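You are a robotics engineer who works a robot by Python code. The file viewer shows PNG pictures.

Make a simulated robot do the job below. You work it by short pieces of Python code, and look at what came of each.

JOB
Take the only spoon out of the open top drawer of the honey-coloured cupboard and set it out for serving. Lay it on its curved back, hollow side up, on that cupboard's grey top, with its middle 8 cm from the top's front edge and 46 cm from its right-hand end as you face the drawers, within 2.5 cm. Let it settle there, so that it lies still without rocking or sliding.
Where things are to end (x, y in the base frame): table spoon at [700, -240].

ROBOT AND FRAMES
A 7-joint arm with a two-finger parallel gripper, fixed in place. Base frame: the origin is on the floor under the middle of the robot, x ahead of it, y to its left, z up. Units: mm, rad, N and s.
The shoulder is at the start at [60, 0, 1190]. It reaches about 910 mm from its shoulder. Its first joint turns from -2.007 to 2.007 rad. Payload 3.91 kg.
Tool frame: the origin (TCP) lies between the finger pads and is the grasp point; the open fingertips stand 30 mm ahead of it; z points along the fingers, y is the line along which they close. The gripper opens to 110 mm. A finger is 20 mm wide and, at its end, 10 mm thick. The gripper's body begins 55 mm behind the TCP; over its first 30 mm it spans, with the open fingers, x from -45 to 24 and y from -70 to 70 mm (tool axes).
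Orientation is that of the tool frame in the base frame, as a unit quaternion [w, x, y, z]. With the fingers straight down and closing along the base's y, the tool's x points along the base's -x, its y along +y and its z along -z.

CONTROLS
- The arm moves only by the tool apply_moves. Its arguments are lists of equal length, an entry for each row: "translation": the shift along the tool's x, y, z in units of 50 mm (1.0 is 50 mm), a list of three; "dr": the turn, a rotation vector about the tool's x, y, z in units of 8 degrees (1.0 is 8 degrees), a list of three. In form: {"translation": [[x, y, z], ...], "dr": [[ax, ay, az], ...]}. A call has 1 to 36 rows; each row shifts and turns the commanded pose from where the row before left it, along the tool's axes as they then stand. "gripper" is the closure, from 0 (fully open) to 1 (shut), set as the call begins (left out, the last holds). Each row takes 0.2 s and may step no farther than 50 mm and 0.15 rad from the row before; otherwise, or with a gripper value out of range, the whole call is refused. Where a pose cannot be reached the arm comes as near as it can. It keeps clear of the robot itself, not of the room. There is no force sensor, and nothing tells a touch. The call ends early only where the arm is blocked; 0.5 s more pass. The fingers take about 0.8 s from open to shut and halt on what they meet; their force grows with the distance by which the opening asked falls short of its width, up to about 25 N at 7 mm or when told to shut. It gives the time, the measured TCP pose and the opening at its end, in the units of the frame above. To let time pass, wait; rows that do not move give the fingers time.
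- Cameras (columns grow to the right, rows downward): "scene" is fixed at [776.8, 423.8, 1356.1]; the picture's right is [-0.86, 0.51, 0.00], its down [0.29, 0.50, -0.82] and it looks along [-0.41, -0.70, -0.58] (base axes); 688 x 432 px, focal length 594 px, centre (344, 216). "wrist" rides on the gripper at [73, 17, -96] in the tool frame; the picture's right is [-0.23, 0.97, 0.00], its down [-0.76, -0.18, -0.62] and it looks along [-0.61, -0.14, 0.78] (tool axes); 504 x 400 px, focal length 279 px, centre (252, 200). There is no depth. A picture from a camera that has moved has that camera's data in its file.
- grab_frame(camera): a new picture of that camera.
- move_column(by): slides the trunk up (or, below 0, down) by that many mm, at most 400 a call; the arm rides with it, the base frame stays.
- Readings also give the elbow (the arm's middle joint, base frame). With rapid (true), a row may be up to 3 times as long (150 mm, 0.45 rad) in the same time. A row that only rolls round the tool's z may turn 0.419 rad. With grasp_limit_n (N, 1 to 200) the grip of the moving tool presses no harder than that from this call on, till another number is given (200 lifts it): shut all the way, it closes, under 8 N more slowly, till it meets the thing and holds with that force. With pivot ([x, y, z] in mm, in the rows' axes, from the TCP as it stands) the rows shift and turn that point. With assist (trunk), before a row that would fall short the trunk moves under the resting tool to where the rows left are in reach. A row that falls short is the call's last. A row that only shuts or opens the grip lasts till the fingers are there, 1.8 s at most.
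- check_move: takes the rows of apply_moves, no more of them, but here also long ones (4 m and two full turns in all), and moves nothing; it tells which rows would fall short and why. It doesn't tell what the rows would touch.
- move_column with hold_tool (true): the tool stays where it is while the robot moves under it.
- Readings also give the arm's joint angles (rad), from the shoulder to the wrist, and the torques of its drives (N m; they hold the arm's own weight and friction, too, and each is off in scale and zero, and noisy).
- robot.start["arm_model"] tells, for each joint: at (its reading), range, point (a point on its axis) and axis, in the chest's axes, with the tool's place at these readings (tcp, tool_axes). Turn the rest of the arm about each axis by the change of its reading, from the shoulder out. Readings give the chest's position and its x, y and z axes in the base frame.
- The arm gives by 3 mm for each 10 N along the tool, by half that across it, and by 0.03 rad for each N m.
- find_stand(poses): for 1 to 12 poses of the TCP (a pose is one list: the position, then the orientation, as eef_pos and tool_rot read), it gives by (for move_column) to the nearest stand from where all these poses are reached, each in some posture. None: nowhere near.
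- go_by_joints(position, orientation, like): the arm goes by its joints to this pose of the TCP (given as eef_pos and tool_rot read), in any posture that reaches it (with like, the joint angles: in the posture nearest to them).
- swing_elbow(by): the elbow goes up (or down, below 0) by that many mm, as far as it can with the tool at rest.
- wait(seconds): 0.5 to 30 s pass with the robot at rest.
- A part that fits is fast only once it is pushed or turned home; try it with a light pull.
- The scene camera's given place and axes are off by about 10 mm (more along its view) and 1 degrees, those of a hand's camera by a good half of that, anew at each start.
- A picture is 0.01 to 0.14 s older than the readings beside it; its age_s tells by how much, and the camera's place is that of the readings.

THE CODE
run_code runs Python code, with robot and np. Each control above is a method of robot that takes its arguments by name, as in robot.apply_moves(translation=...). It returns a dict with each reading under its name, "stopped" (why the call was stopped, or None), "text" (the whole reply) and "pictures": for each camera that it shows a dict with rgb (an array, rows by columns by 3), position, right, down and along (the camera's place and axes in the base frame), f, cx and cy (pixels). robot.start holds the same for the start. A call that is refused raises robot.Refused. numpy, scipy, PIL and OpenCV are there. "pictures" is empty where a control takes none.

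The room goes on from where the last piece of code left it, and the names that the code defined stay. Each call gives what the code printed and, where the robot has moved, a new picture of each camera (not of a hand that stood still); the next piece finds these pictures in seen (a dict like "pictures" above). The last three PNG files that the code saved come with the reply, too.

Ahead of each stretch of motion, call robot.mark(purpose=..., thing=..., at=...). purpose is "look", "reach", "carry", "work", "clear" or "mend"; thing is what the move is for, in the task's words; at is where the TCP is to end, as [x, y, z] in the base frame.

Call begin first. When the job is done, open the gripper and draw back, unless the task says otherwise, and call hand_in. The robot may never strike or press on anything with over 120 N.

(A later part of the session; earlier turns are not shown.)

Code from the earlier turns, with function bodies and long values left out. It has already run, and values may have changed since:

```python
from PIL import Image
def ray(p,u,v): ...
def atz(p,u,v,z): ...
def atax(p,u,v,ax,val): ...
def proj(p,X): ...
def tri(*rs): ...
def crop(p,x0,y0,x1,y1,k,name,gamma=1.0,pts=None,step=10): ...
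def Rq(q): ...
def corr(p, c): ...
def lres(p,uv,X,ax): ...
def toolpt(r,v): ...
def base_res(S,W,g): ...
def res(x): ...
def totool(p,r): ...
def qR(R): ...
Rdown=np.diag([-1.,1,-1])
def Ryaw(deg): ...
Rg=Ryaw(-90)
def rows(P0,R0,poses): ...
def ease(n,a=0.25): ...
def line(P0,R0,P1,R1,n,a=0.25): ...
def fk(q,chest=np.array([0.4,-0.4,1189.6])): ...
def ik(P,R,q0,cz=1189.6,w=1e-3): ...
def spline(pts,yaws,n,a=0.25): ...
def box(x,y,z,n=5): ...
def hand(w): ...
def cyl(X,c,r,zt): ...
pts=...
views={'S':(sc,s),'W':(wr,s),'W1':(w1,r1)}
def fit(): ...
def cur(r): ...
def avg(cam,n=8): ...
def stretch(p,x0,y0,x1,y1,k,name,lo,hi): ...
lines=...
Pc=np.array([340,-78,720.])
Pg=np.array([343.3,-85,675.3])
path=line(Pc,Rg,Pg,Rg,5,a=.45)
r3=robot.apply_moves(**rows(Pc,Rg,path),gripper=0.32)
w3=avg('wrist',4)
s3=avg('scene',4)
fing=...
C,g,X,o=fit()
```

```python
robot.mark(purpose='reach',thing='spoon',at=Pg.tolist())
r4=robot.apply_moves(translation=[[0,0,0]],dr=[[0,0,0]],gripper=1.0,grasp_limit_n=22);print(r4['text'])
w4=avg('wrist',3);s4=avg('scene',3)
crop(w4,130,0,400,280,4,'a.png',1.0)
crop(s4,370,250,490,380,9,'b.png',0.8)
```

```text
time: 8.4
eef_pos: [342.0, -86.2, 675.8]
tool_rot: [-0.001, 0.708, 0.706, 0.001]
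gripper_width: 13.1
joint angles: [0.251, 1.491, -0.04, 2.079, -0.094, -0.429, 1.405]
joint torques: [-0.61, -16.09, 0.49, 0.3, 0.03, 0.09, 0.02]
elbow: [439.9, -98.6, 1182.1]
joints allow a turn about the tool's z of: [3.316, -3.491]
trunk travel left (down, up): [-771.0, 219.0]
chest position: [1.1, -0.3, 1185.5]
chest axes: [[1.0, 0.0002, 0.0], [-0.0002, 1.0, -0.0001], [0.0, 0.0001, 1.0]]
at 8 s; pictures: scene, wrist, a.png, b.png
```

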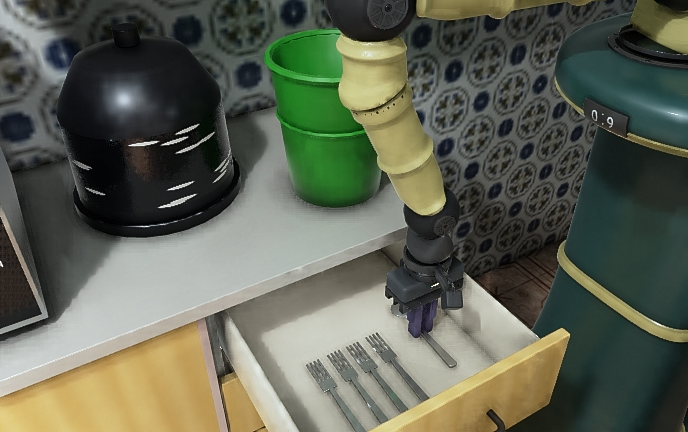

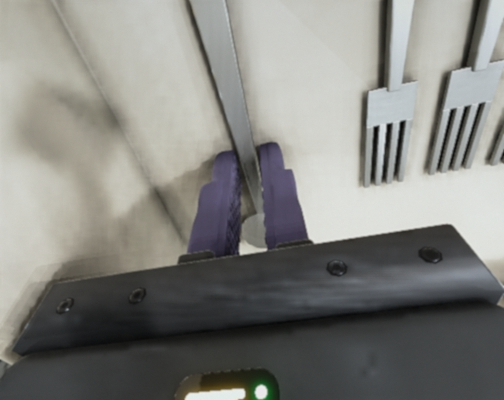

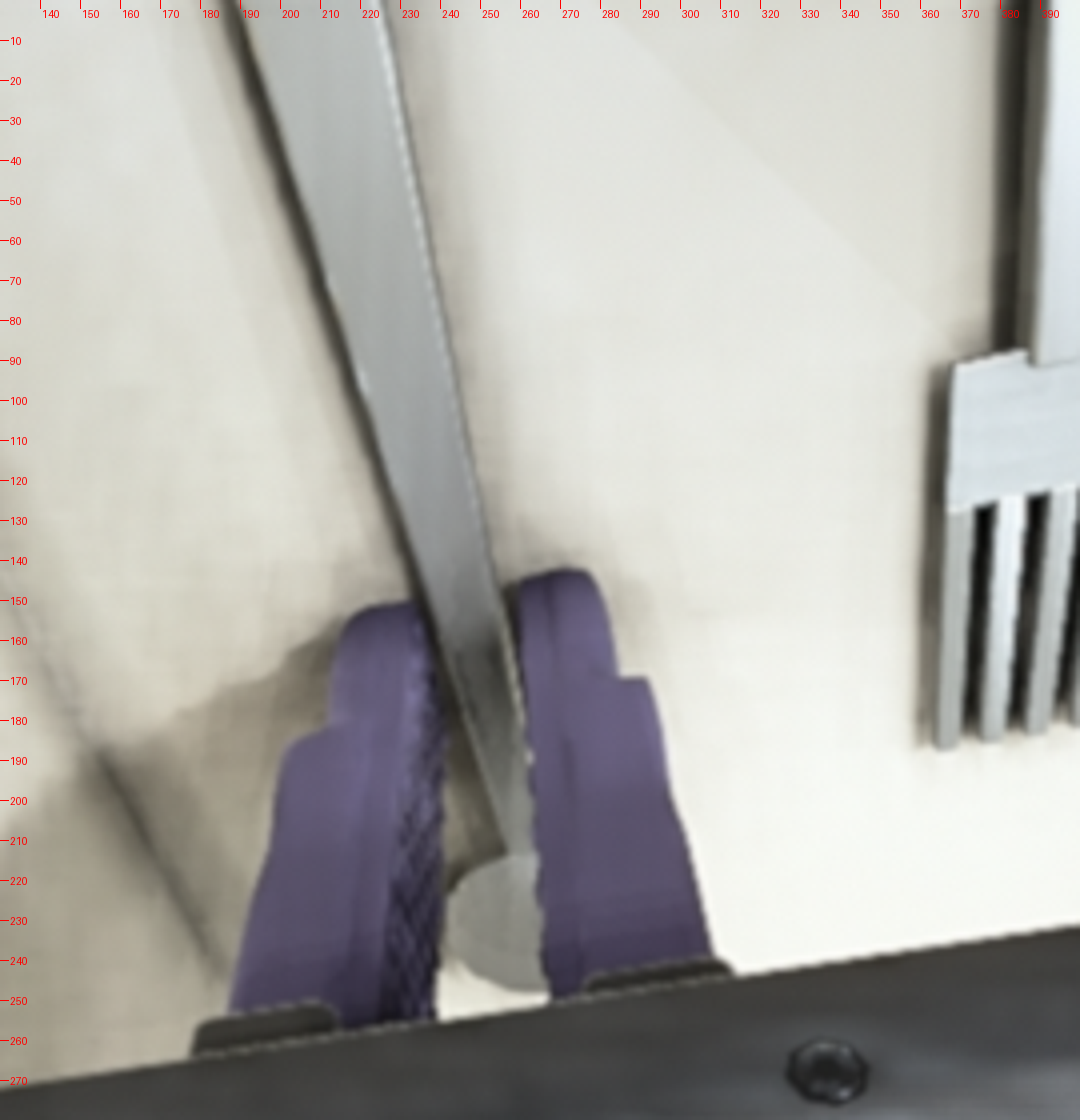

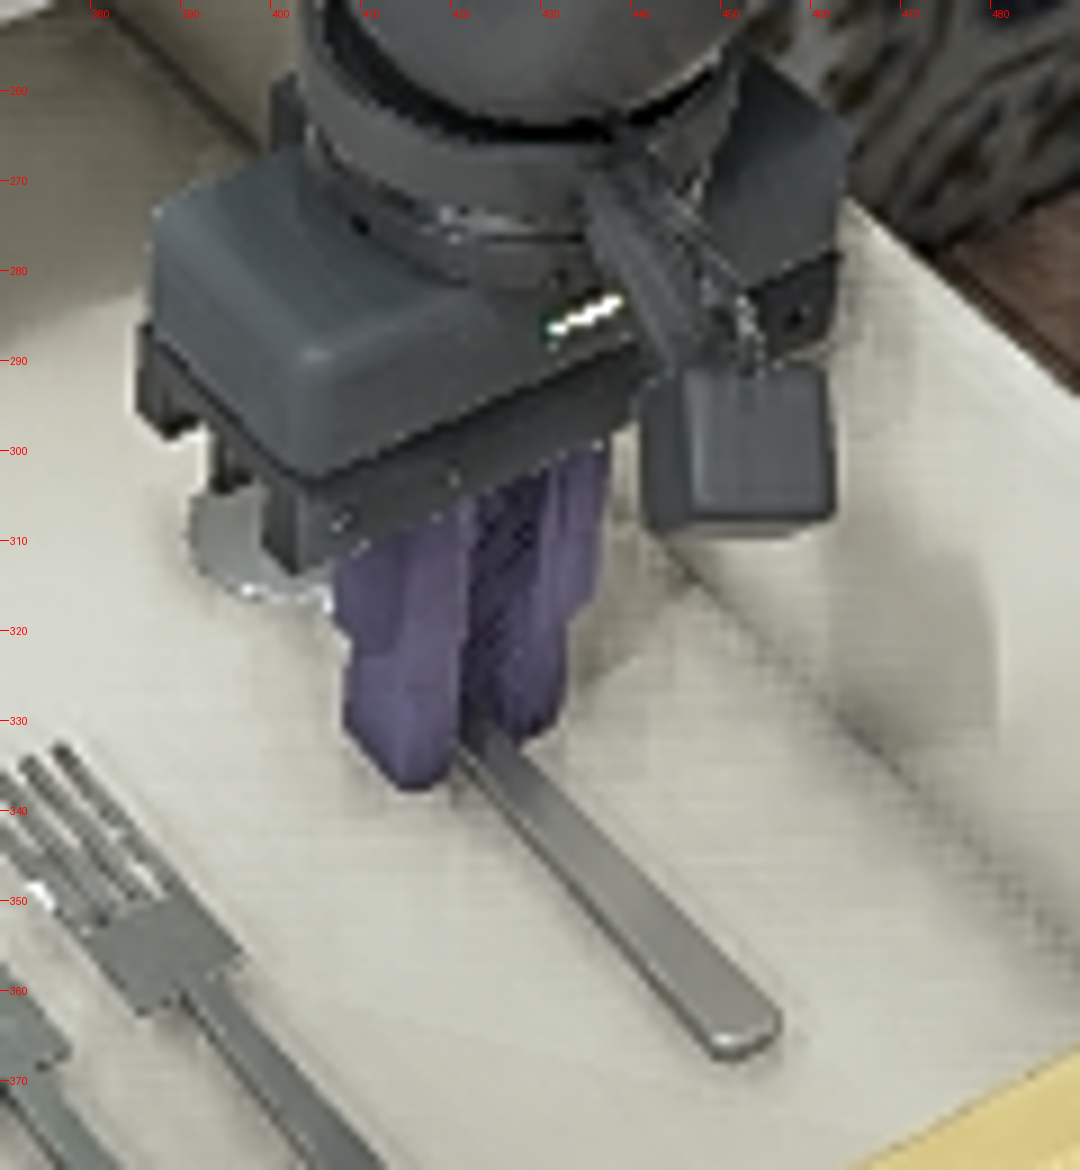

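```python
Pl=np.array([346,-74,715.])
path=spline([Pg,[343.6,-83.5,690],Pl],[-90,-90],4,a=.5)
print([p.round(1) for p,_ in path])
robot.mark(purpose='carry',thing='spoon',at=Pl.tolist())
r5=robot.apply_moves(**rows(Pg,Rg,path));print(r5['text'])
w5=avg('wrist',3);s5=avg('scene',3)
crop(w5,130,0,400,280,4,'a.png',1.0)
crop(s5,370,240,490,370,9,'b.png',0.8)
```

```text
[array([343.4, -84.6, 681.7]), array([344. , -82. , 695.8]), array([345.3, -76.8, 709.2]), array([346., -74., 715.])]
time: 9.5
eef_pos: [345.5, -75.9, 715.2]
tool_rot: [-0.001, 0.708, 0.706, 0.001]
gripper_width: 13.1
joint angles: [0.227, 1.388, -0.03, 2.178, -0.068, -0.426, 1.403]
joint torques: [-0.41, -16.7, 0.6, 0.45, 0.01, -0.03, 0.05]
elbow: [438.0, -87.1, 1220.1]
joints allow a turn about the tool's z of: [3.316, -4.014]
trunk travel left (down, up): [-771.0, 219.0]
chest position: [1.3, -0.4, 1185.5]
chest axes: [[1.0, 0.0002, -0.0002], [-0.0002, 1.0, 0.0], [0.0002, 0.0, 1.0]]
at 10 s; pictures: scene, wrist, a.png, b.png
```

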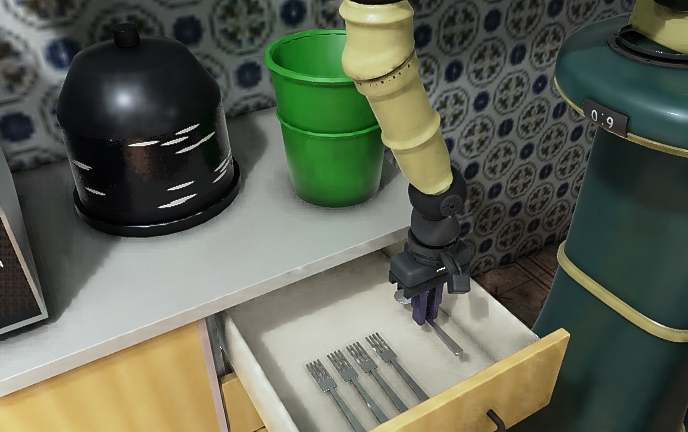

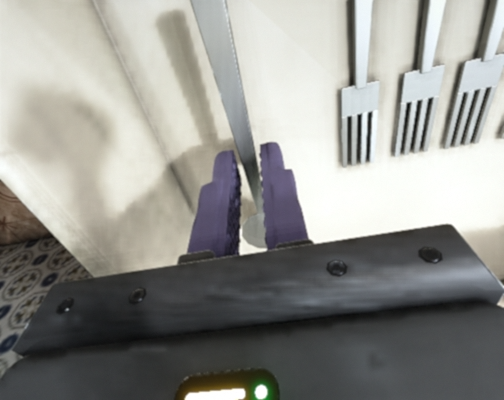

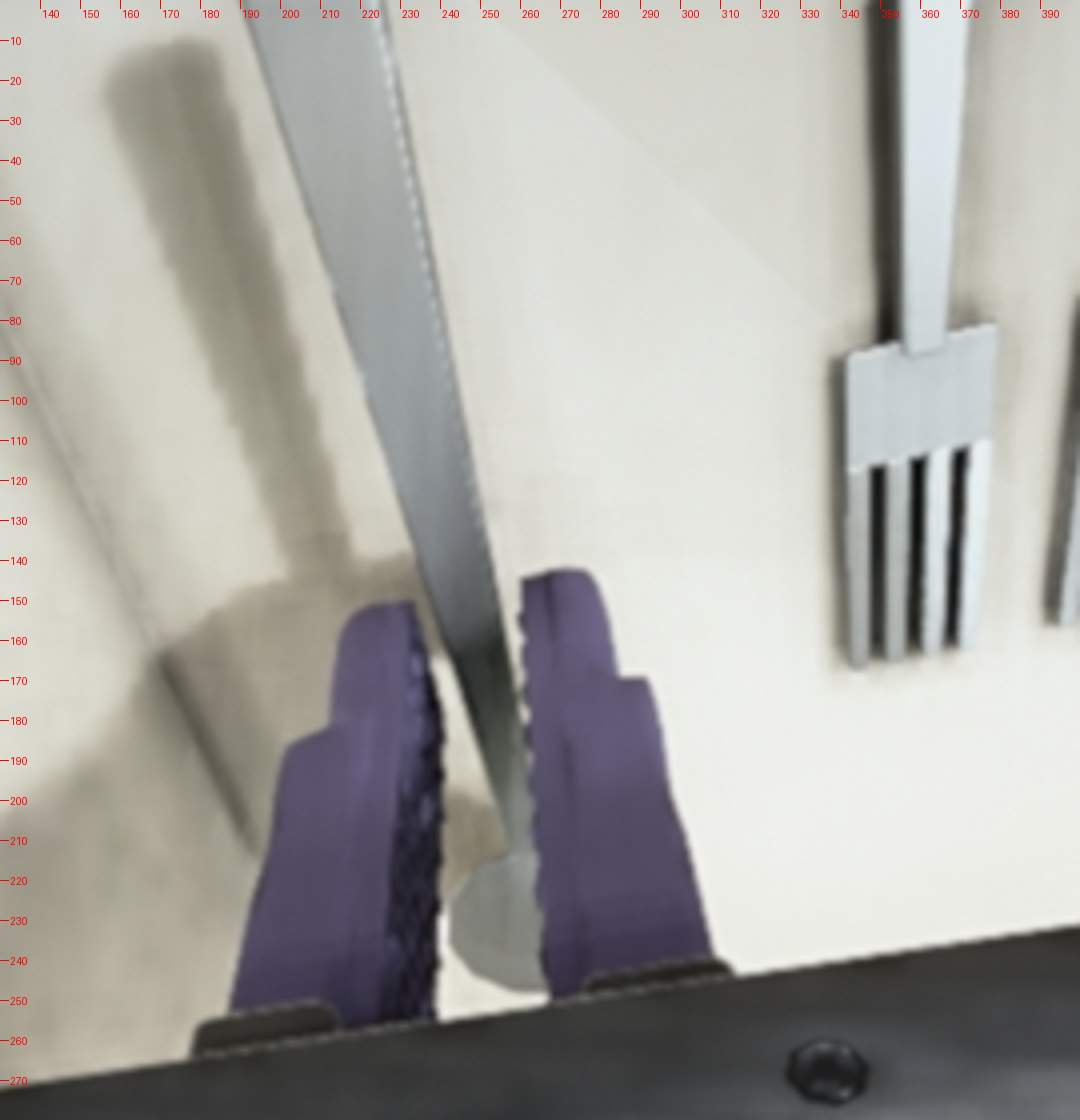

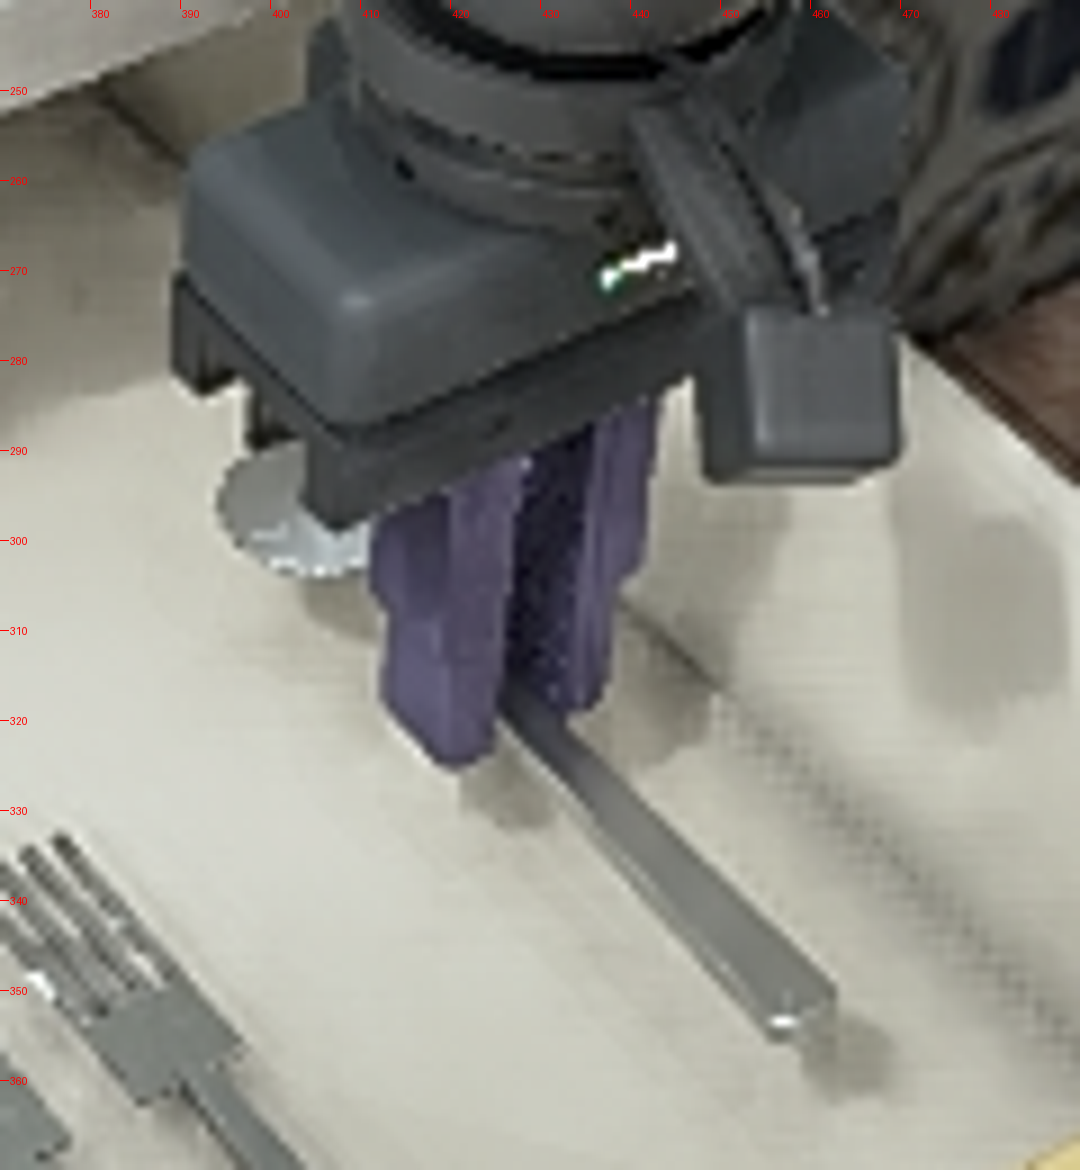

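```python
Pp=np.array([701,-239.5,900.])
wp=[Pl,[362,-60,790],[425,-66,872],[560,-135,905],Pp]
path=spline(wp,[-90,-88,-70,-35,0],20,a=.25)
q=np.array(r5['joint angles'])
def boxd(X,lo,hi): return np.linalg.norm(np.maximum(0,np.maximum(np.array(lo)-X,X-np.array(hi))),axis=1).min()
sp=np.vstack([box((-72,-36),(-17,17),(24,33)),box((-36,85),(-7,7),(26,33),9)])
for p,R in path:
    q,e=ik(p,R,q,1185.5);_,_,J=fk(q,np.array([0,0,1185.5]))
    H=np.vstack([hand(13),sp])@R.T+p
    arm=np.vstack([np.linspace(J[1],J[3],8),np.linspace(J[3],J[5],8)])
    print(p.round(),'top',round(boxd(H,[240,-700,772],[1500,-161,798])),'pot',round(cyl(H,[352,-334],106,1028)),round(cyl(arm,[352,-334],106,1028)),'dome',round(cyl(H,[630,-462],135,1080)),round(cyl(arm,[630,-462],135,1080)),'micro',round(boxd(H,[826,-700,797],[1300,-225,1100])),q.round(2))
rw=rows(Pl,Rg,path);print(np.linalg.norm(rw['translation'],axis=1).max(),np.linalg.norm(rw['dr'],axis=1).max())
print(robot.check_move(**rw)['text'])
```

```text
[347. -72. 723.] top 40 pot 84 153 dome 274 310 micro 436 [ 0.22  1.37 -0.03  2.19 -0.06 -0.42  1.4 ]
[349. -69. 736.] top 46 pot 87 157 dome 276 316 micro 435 [ 0.21  1.33 -0.03  2.22 -0.06 -0.41  1.4 ]
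[352. -65. 756.] top 46 pot 91 162 dome 277 324 micro 432 [ 0.2   1.27 -0.02  2.26 -0.06 -0.39  1.4 ]
[359. -61. 781.] top 31 pot 95 167 dome 278 333 micro 427 [ 0.18  1.2  -0.02  2.29 -0.06 -0.35  1.4 ]
[371. -58. 810.] top 29 pot 96 171 dome 273 338 micro 413 [ 0.16  1.11 -0.02  2.31 -0.08 -0.27  1.38]
[389. -59. 837.] top 29 pot 98 173 dome 261 335 micro 395 [ 0.15  1.03 -0.03  2.29 -0.13 -0.18  1.33]
[410. -62. 860.] top 38 pot 102 176 dome 247 322 micro 372 [ 0.16  0.96 -0.01  2.25 -0.18 -0.07  1.29]
[435. -69. 878.] top 51 pot 98 180 dome 231 304 micro 347 [ 0.19  0.91  0.01  2.19 -0.24  0.04  1.23]
[461. -80. 891.] top 61 pot 97 184 dome 210 284 micro 320 [ 0.24  0.9   0.06  2.1  -0.3   0.15  1.14]
[488. -93. 899.] top 68 pot 102 187 dome 187 262 micro 292 [ 0.3   0.91  0.11  2.   -0.35  0.25  1.04]
[ 516. -108.  903.] top 72 pot 114 191 dome 165 239 micro 259 [ 0.35  0.93  0.17  1.89 -0.39  0.35  0.92]
[ 544. -125.  905.] top 74 pot 123 196 dome 140 215 micro 226 [ 0.41  0.97  0.22  1.77 -0.43  0.45  0.79]
[ 571. -142.  905.] top 74 pot 121 203 dome 116 193 micro 194 [ 0.45  1.02  0.27  1.64 -0.46  0.55  0.66]
[ 598. -161.  905.] top 74 pot 123 205 dome 95 171 micro 164 [ 0.48  1.08  0.32  1.5  -0.48  0.64  0.52]
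[ 623. -179.  904.] top 73 pot 132 207 dome 80 151 micro 135 [ 0.51  1.14  0.36  1.35 -0.5   0.74  0.38]
[ 648. -198.  903.] top 72 pot 137 205 dome 71 133 micro 108 [ 0.52  1.21  0.4   1.18 -0.51  0.85  0.22]
[ 668. -214.  902.] top 71 pot 140 200 dome 61 120 micro 86 [ 0.52  1.28  0.43  1.02 -0.52  0.94  0.08]
[ 684. -226.  901.] top 70 pot 146 192 dome 50 110 micro 69 [ 0.51  1.35  0.46  0.86 -0.53  1.03 -0.04]
[ 695. -235.  900.] top 69 pot 152 185 dome 39 105 micro 59 [ 0.5   1.4   0.47  0.73 -0.53  1.1  -0.13]
[ 701. -239.  900.] top 69 pot 155 178 dome 34 102 micro 53 [ 0.49  1.44  0.48  0.64 -0.53  1.14 -0.18]
0.6523281757363009 0.8807467681140074
every row is in reach
at 10 s; pictures: scene, wrist
```

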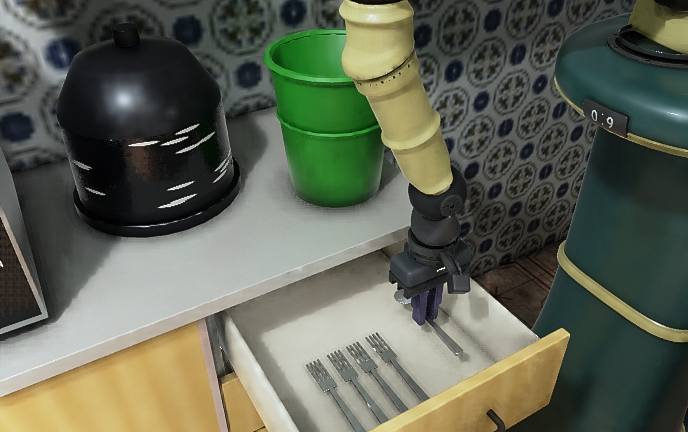

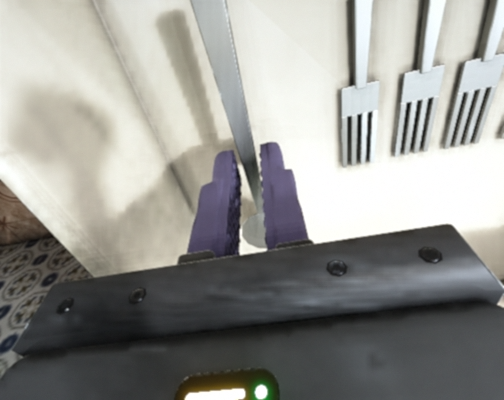

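```python
robot.mark(purpose='carry',thing='spoon',at=Pp.tolist())
r6=robot.apply_moves(**rw);print(r6['text'])
w6=avg('wrist',3);s6=avg('scene',3)
Image.fromarray(w6['rgb']).resize((504*2,400*2),Image.BICUBIC).save('a.png')
crop(s6,40,130,240,330,6,'b.png',0.8)
```

```text
time: 14.0
eef_pos: [699.9, -241.5, 899.3]
tool_rot: [0.001, -0.001, 1.0, 0.001]
gripper_width: 0.1
joint angles: [0.499, 1.438, 0.506, 0.648, -0.555, 1.138, -0.175]
joint torques: [0.07, -25.18, 2.26, -4.32, -0.02, -0.15, 0.05]
elbow: [409.7, -173.4, 1207.7]
joints allow a turn about the tool's z of: [3.491, -2.967]
trunk travel left (down, up): [-771.0, 219.0]
chest position: [1.4, -0.4, 1186.1]
chest axes: [[1.0, -0.0002, -0.0003], [0.0002, 1.0, 0.0001], [0.0003, -0.0001, 1.0]]
at 14 s; pictures: scene, wrist, a.png, b.png
```

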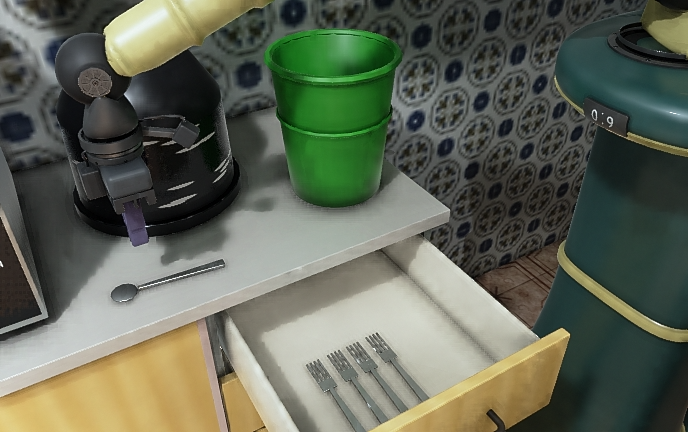

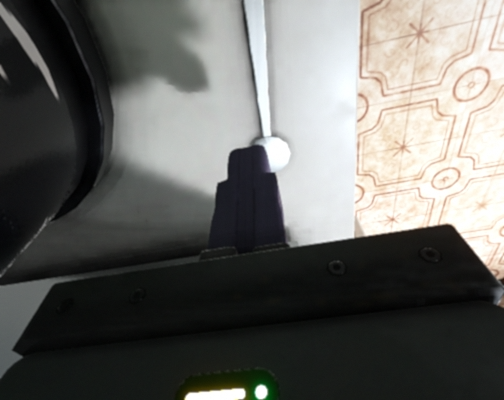

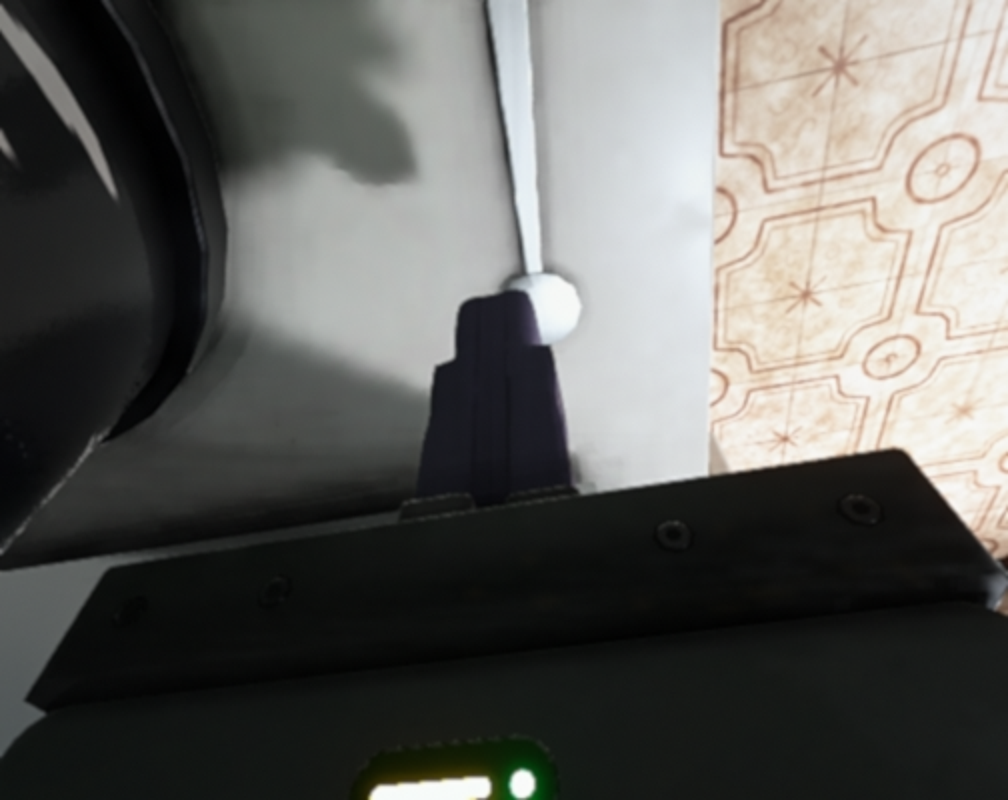

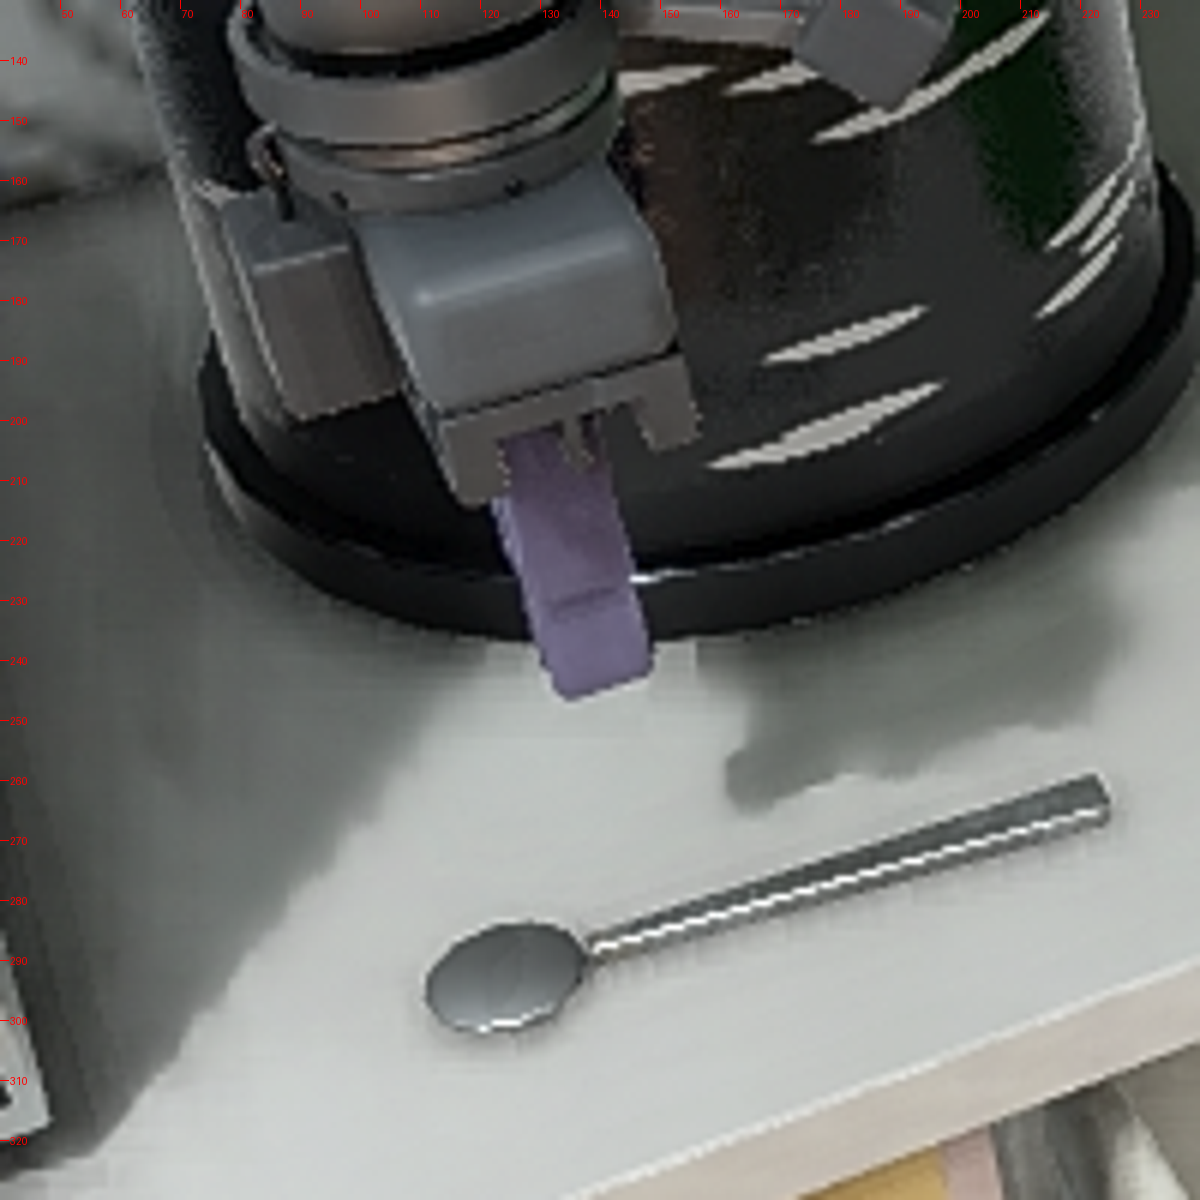

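```python
S=C['S'];W6=corr(w6,o.x[6:12])
for nm,uv in dict(tip=(111,296.5),bowl=(124.3,292.8),neck=(137.5,288.3),end=(223.7,262.3)).items(): print(nm,atz(S,*uv,801.5).round(1))
print('wrist bowl',atz(W6,271,154,801.5).round(1),'neck',atz(W6,266.5,136.5,803).round(1),atz(W6,254,0,802).round(1))
print('edge',atz(W6,360,0,797.5).round(1),atz(W6,355,230,797.5).round(1))
print(tri(ray(S,137.5,288.3),ray(W6,266.5,136.5)))
w6=avg('wrist',8);s6=avg('scene',8)
stretch(s6,100,270,160,315,20,'a.png',30,230)
crop(w6,235,110,305,185,14,'b.png',3)
crop(s6,100,245,240,315,10,'c.png',1)
```

```text
tip [ 754.4 -232.8  801.5]
bowl [ 737.4 -230.9  801.5]
neck [ 719.9 -230.6  801.5]
end [ 600.5 -221.5  801.5]
wrist bowl [ 736.8 -231.5  801.5] neck [ 720.1 -232.2  803. ] [ 633.9 -223.9  802. ]
edge [ 647.6 -162.   797.5] [ 846.1 -161.6  797.5]
(array([ 720.4, -232. ,  800.8]), [0.7, 0.7])
at 14 s; pictures: a.png, b.png, c.png
```

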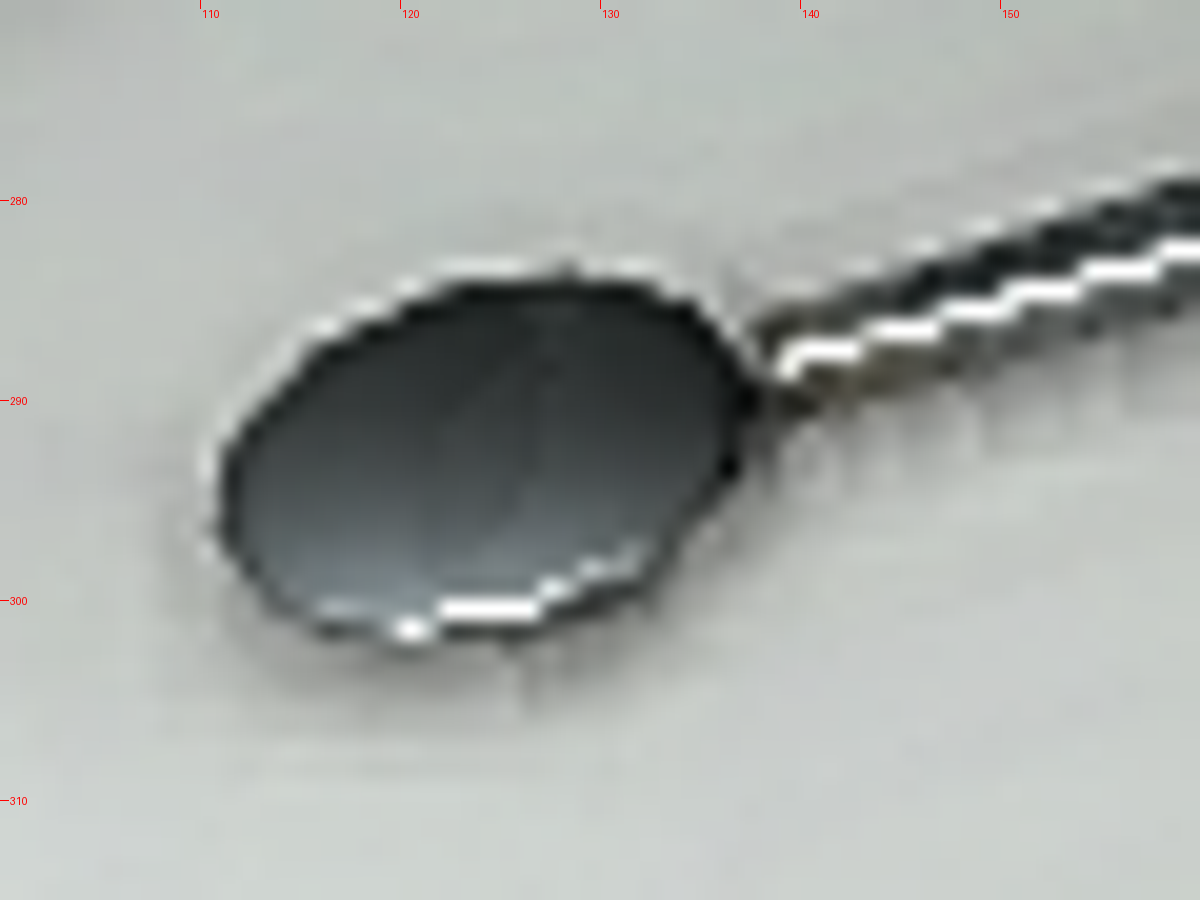

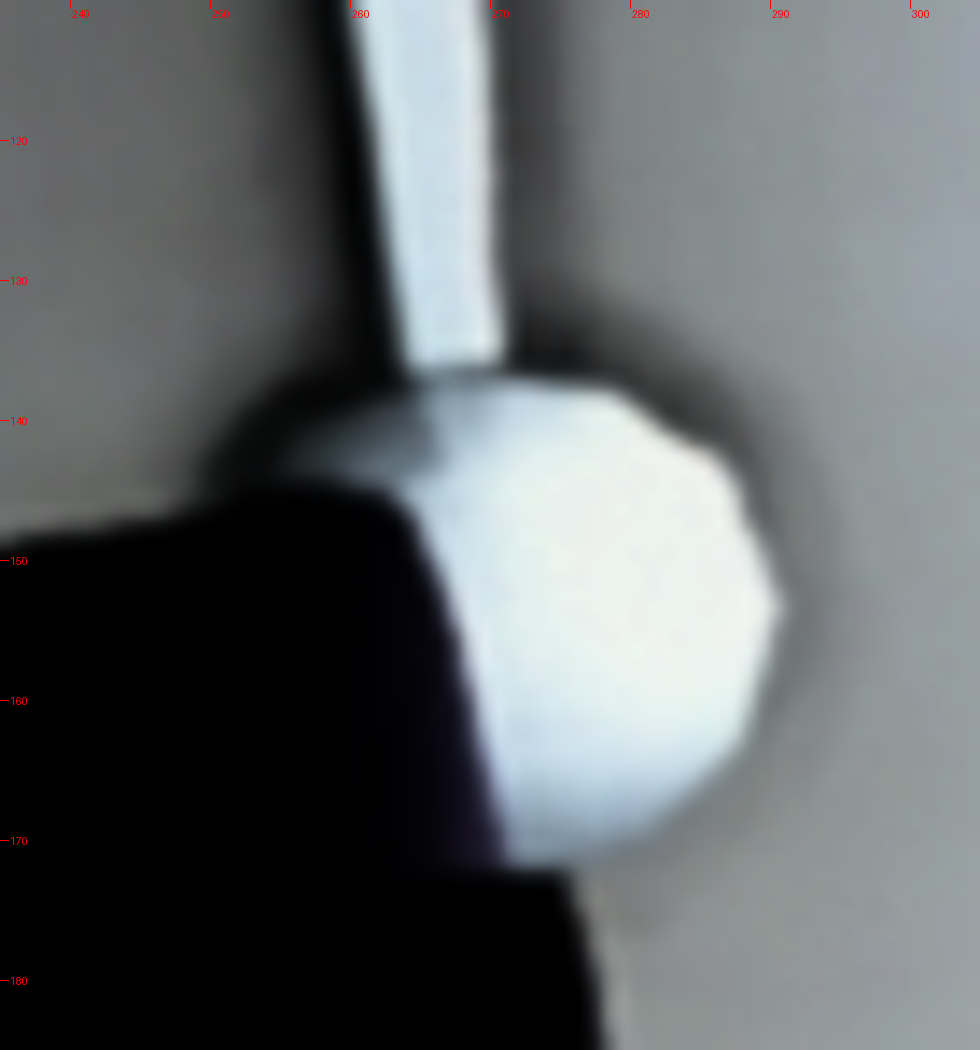

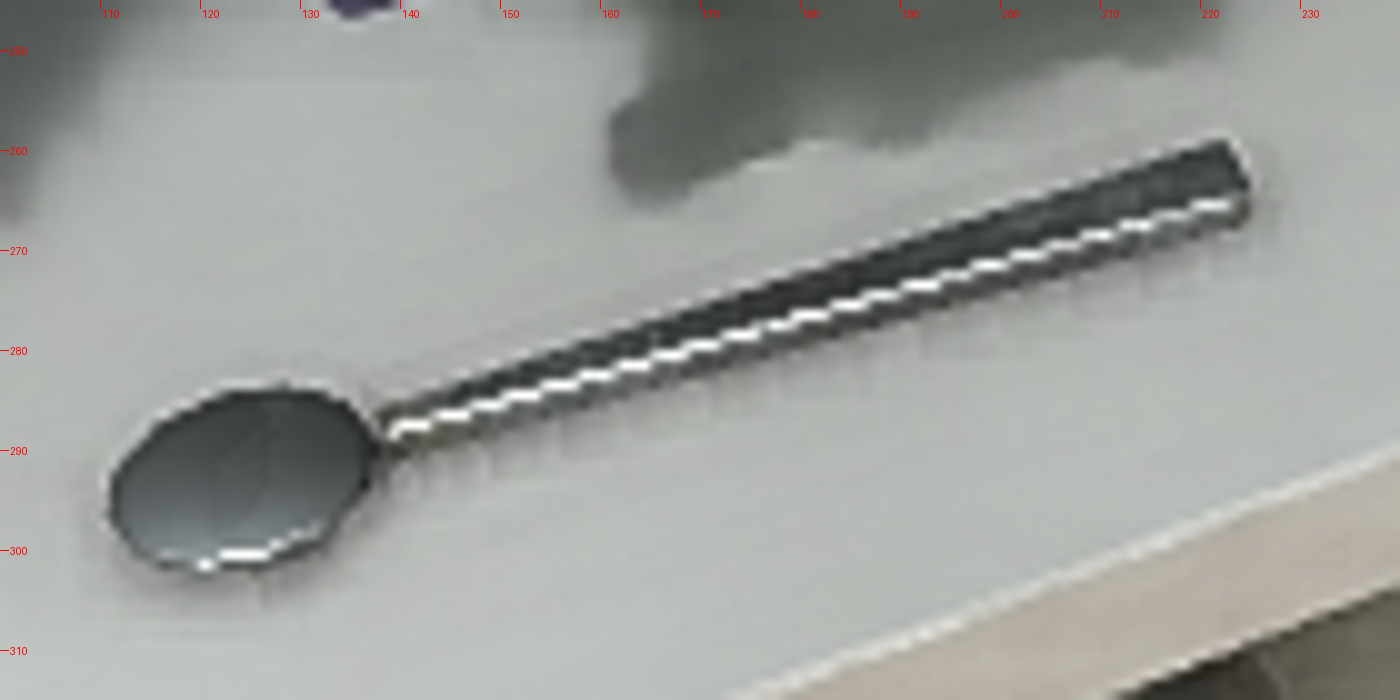

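```python
views['W6']=(w6,r6)
pts['n6']=dict(S=(138.3,287.2),W6=(267.5,136.3));pts['bo6']=dict(S=(124.3,292.8),W6=(270.8,154.8))
lines+=[('W6',(360,2),'ce'),('W6',(354.8,228),'ce')]
fing+=[('S',r6,[-10,9,30],(134,246.8)),('S',r6,[10,9,30],(148.6,242.3))]
C,g,X,o=fit()
S=C['S'];W6=C['W6']
print('shadow tip',tri(ray(S,161,259.5),ray(W6,207,88)),tri(ray(S,164.5,265.5),ray(W6,207,88)))
zt=g['zt']
tip=atz(S,111,296.5,zt+4);end=atz(S,223.7,262.3,zt+4.3);print(tip,end,(tip+end)/2,np.degrees(np.arctan2(*(tip-end)[1::-1])))
crop(w6,150,0,400,260,4,'a.png',1)
```

```text
[-0.016, -0.004, 0.006, -1.622, 2.788, 6.896, -0.006, 0.016, -0.007, -0.895, -0.656, -8.58]
{'xr': (240.7, 1.0), 'yf': (-161.3, 0.9), 'zt': (797.6, 1.2), 'xwi': (282.6, 0.9), 'tw': (6.5, 1.2), 'zw': (746.0, 1.3), 'zf': (642.3, 1.5), 'yfi': (82.0, 2.5), 'fx': (404.6, 1.8), 'fy': (-117.4, 2.1), 'fz': (645.3, 2.8), 'xl': (618.1, 1.2)}
f1a [404.9 -60.6 646.1]
f1b [426.3 -60.5 646.8]
f2a [440.9 -59.6 646.3]
f2b [462.2 -59.5 646.8]
f3a [474.2 -61.  645.6]
f3b [495.4 -60.9 646.2]
f4a [510.2 -60.6 645.9]
f4b [531.4 -60.7 646.6]
t2a [ 442.  -116.9  646.1]
t3a [ 475.3 -118.   646.1]
t4a [ 510.9 -117.8  646.2]
t4b [ 530.  -118.5  645.6]
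end [314.8  -2.7 647.3]
bowl [ 314.6 -139.6  646.6]
neck [ 314.3 -122.   648.8]
b1 [ 299.6 -130.9  647.6]
b2 [ 329.5 -150.4  645.2]
b3 [ 314.3 -158.4  645.9]
b4 [ 330.3 -126.2  652.4]
n6 [ 719.3 -231.   803.8]
bo6 [ 737.4 -231.4  801.5]
rms 0.48 max 2.1 260
shadow tip (array([ 675.3, -265.1,  807.9]), [1.4, 1.4]) (array([ 675.3, -266. ,  796.7]), [1.7, 1.7])
[ 754.53654807 -233.52014347  801.5703787 ] [ 600.59975656 -221.64266812  801.8703787 ] [ 677.56815232 -227.5814058   801.7203787 ] -4.412093582440472
at 14 s; pictures: a.png
```

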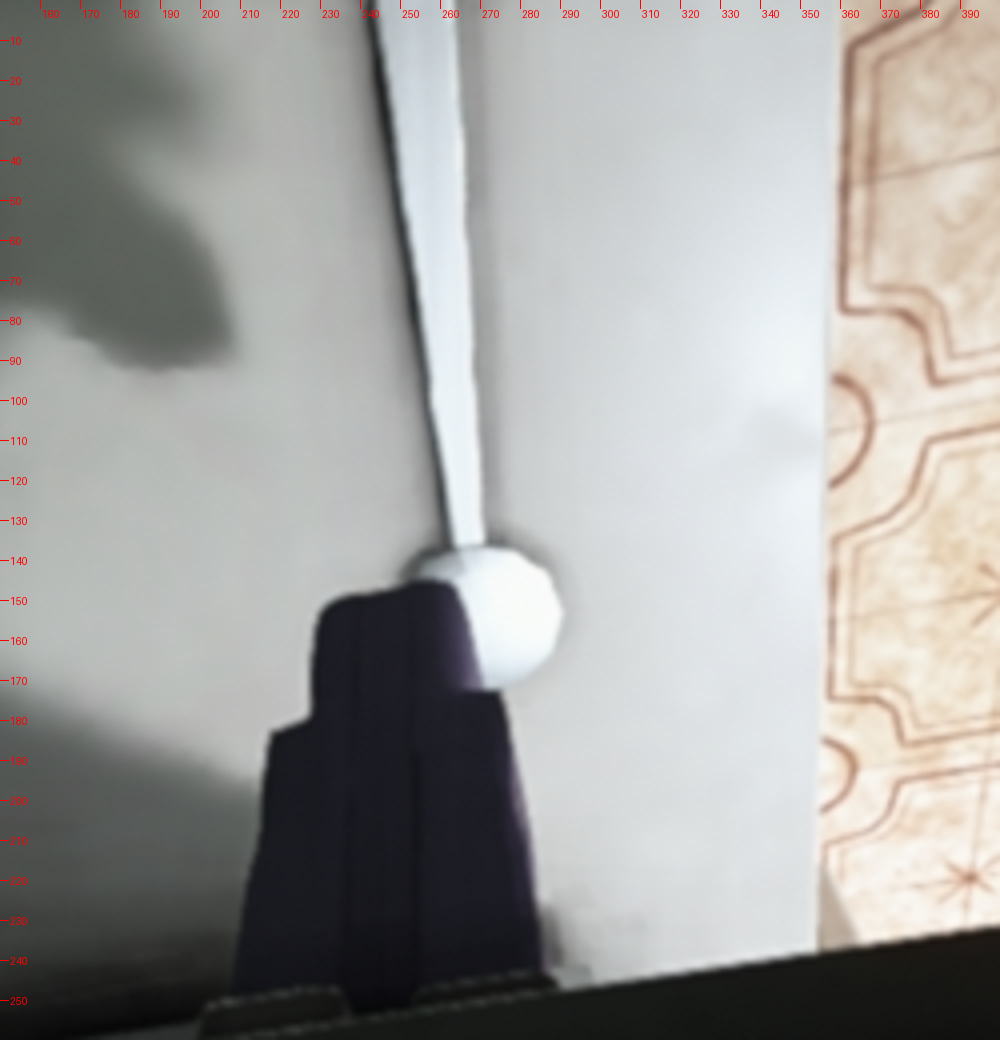

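```python
Pg2=np.array([683.3,-228.1,827.8]);Rg2=Ryaw(-4.4)
robot.mark(purpose='mend',thing='spoon',at=Pg2.tolist())
r7=robot.move_column(by=-40);print(r7['text'])
P7,R7=cur(r7)
us=[(.2,.08),(.55,.25),(.85,.5),(1,.73),(1,.91),(1,1)]
path=[(np.r_[P7[:2]+(Pg2[:2]-P7[:2])*a,P7[2]+(Pg2[2]-P7[2])*b],Ryaw(-4.4*a)) for a,b in us]
rw=rows(P7,Rdown,path)
ck=robot.check_move(**rw)['text'];print(ck)
if ck.startswith('every') and abs(P7[2]-859.3)<6:
    r8=robot.apply_moves(**rw,gripper=0.58);print(r8['text'])
    w8=avg('wrist',6);s8=avg('scene',4)
    crop(w8,150,0,360,270,4,'a.png',1.5)
    crop(s8,90,200,250,320,8,'b.png',1)
```

```text
time: 15.1
eef_pos: [700.3, -241.4, 860.1]
tool_rot: [0.001, 0.0, 1.0, 0.0]
gripper_width: 0.1
joint angles: [0.501, 1.449, 0.522, 0.639, -0.574, 1.138, -0.169]
joint torques: [-0.41, -24.42, 2.11, -4.75, 0.0, -0.1, -0.01]
elbow: [410.9, -169.7, 1164.7]
trunk travel left (down, up): [-731.0, 259.0]
chest position: [0.5, -1.3, 1151.7]
chest axes: [[1.0, -0.0002, -0.0003], [0.0002, 1.0, 0.0], [0.0003, 0.0, 1.0]]
every row is in reach
time: 16.6
eef_pos: [682.6, -227.3, 829.6]
tool_rot: [0.002, 0.038, 0.999, 0.0]
gripper_width: 46.2
joint angles: [0.518, 1.424, 0.482, 0.812, -0.574, 1.004, -0.031]
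joint torques: [-0.54, -21.87, 2.2, -3.68, -0.05, -0.24, 0.05]
elbow: [408.5, -179.4, 1175.6]
joints allow a turn about the tool's z of: [3.491, -3.142]
trunk travel left (down, up): [-736.0, 254.0]
chest position: [-1.4, 0.4, 1151.8]
chest axes: [[1.0, -0.0002, 0.0004], [0.0002, 1.0, -0.0002], [-0.0004, 0.0002, 1.0]]
at 17 s; pictures: scene, wrist, a.png, b.png
```

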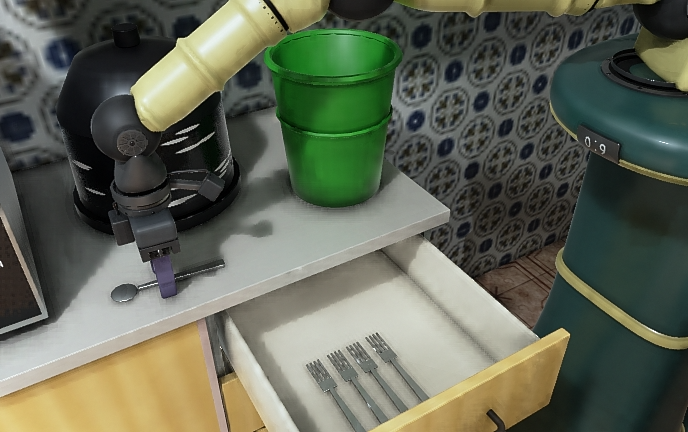

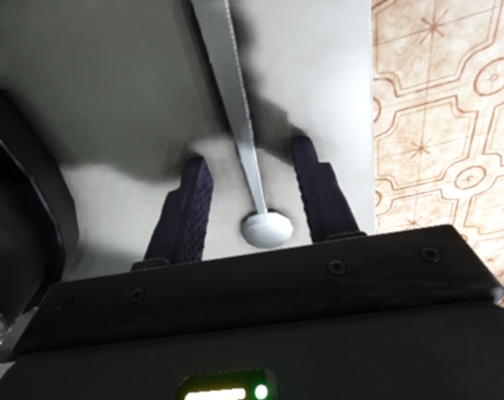

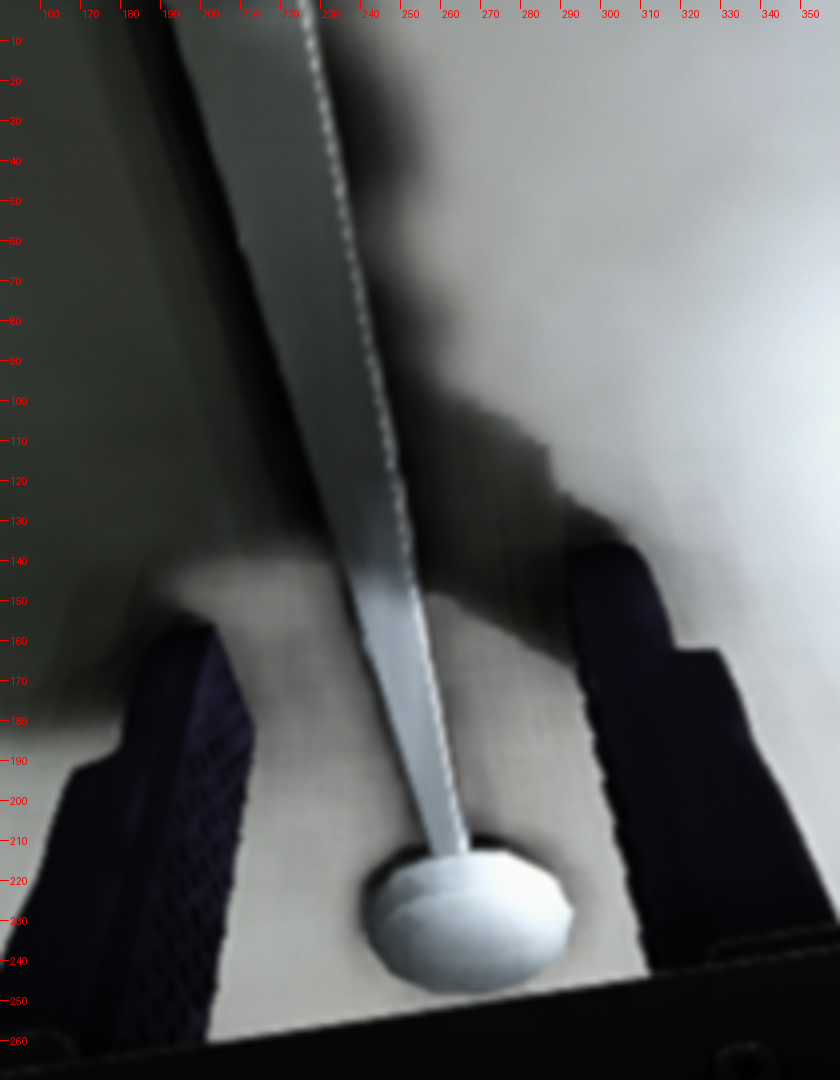

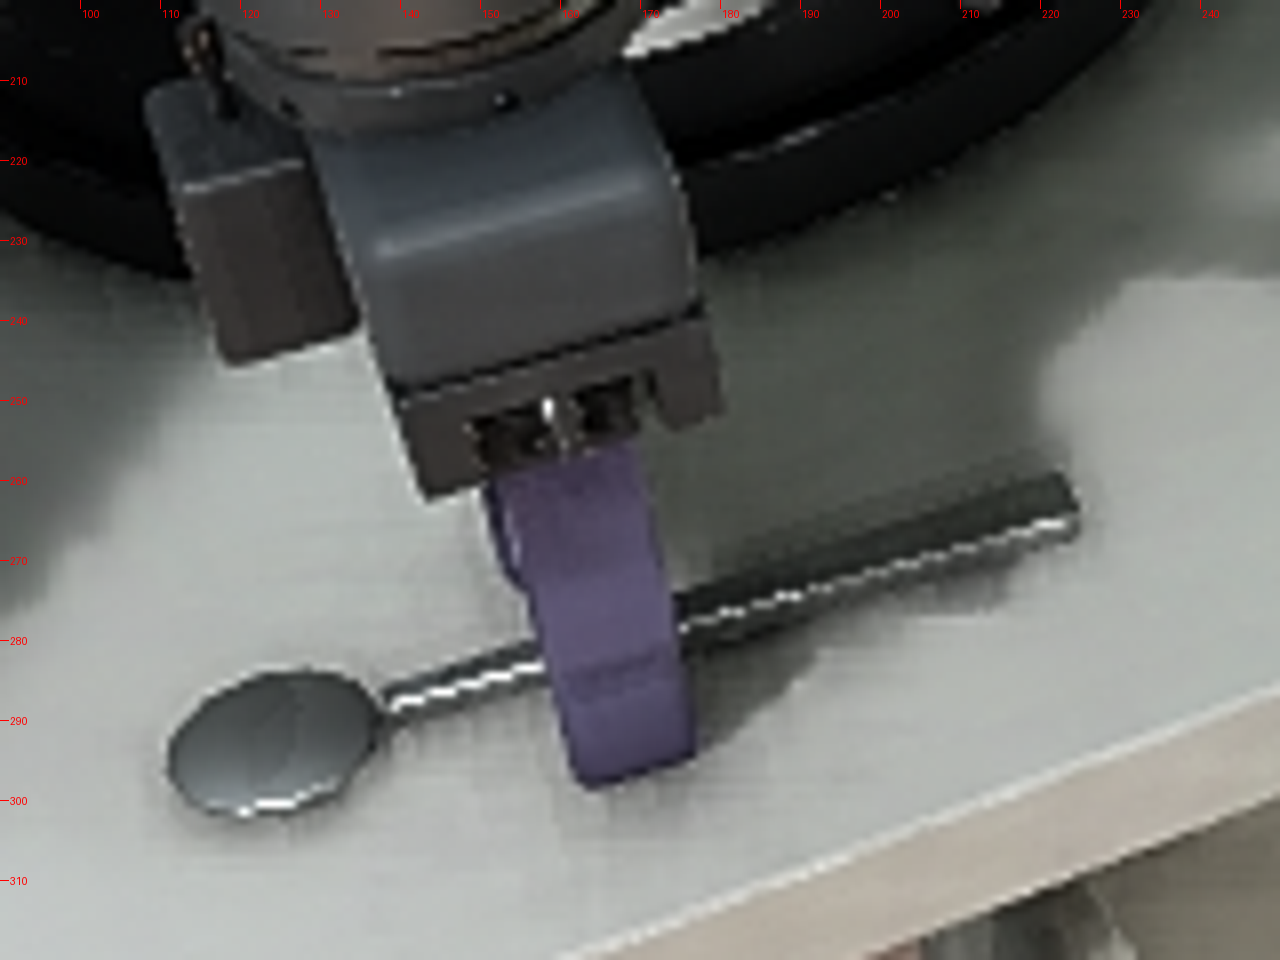

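```python
robot.mark(purpose='mend',thing='spoon',at=Pg2.tolist())
r9=robot.apply_moves(translation=[[0,0,0]],dr=[[0,0,0]],gripper=1.0,grasp_limit_n=12);print(r9['text'])
w9=avg('wrist',6);s9=avg('scene',3)
def side(ps,box_,k,name,gam):
    x0,y0,x1,y1=box_
    ims=[np.array(Image.fromarray((np.clip(p['rgb'][y0:y1,x0:x1]/255,0,1)**g_*255).astype(np.uint8)).resize(((x1-x0)*k,(y1-y0)*k),Image.BICUBIC)) for p,g_ in zip(ps,gam)]
    Image.fromarray(np.hstack(ims)).save(name)
side([w4,w5,w9],(180,0,300,260),4,'a.png',[1,1,.8])
side([w4,w5,w9],(232,190,277,255),11,'b.png',[1.5,1.5,1.5])
```

```text
time: 19.0
eef_pos: [682.9, -226.9, 829.6]
tool_rot: [0.001, 0.039, 0.999, 0.0]
gripper_width: 13.7
joint angles: [0.517, 1.424, 0.482, 0.808, -0.572, 1.005, -0.03]
joint torques: [-0.01, -19.79, 1.63, -3.38, -0.04, -0.2, 0.03]
elbow: [407.1, -176.8, 1176.4]
joints allow a turn about the tool's z of: [3.491, -3.142]
trunk travel left (down, up): [-736.0, 254.0]
chest position: [-1.5, 0.5, 1151.7]
chest axes: [[1.0, -0.0002, 0.0005], [0.0002, 1.0, -0.0002], [-0.0005, 0.0002, 1.0]]
at 19 s; pictures: scene, wrist, a.png, b.png
```

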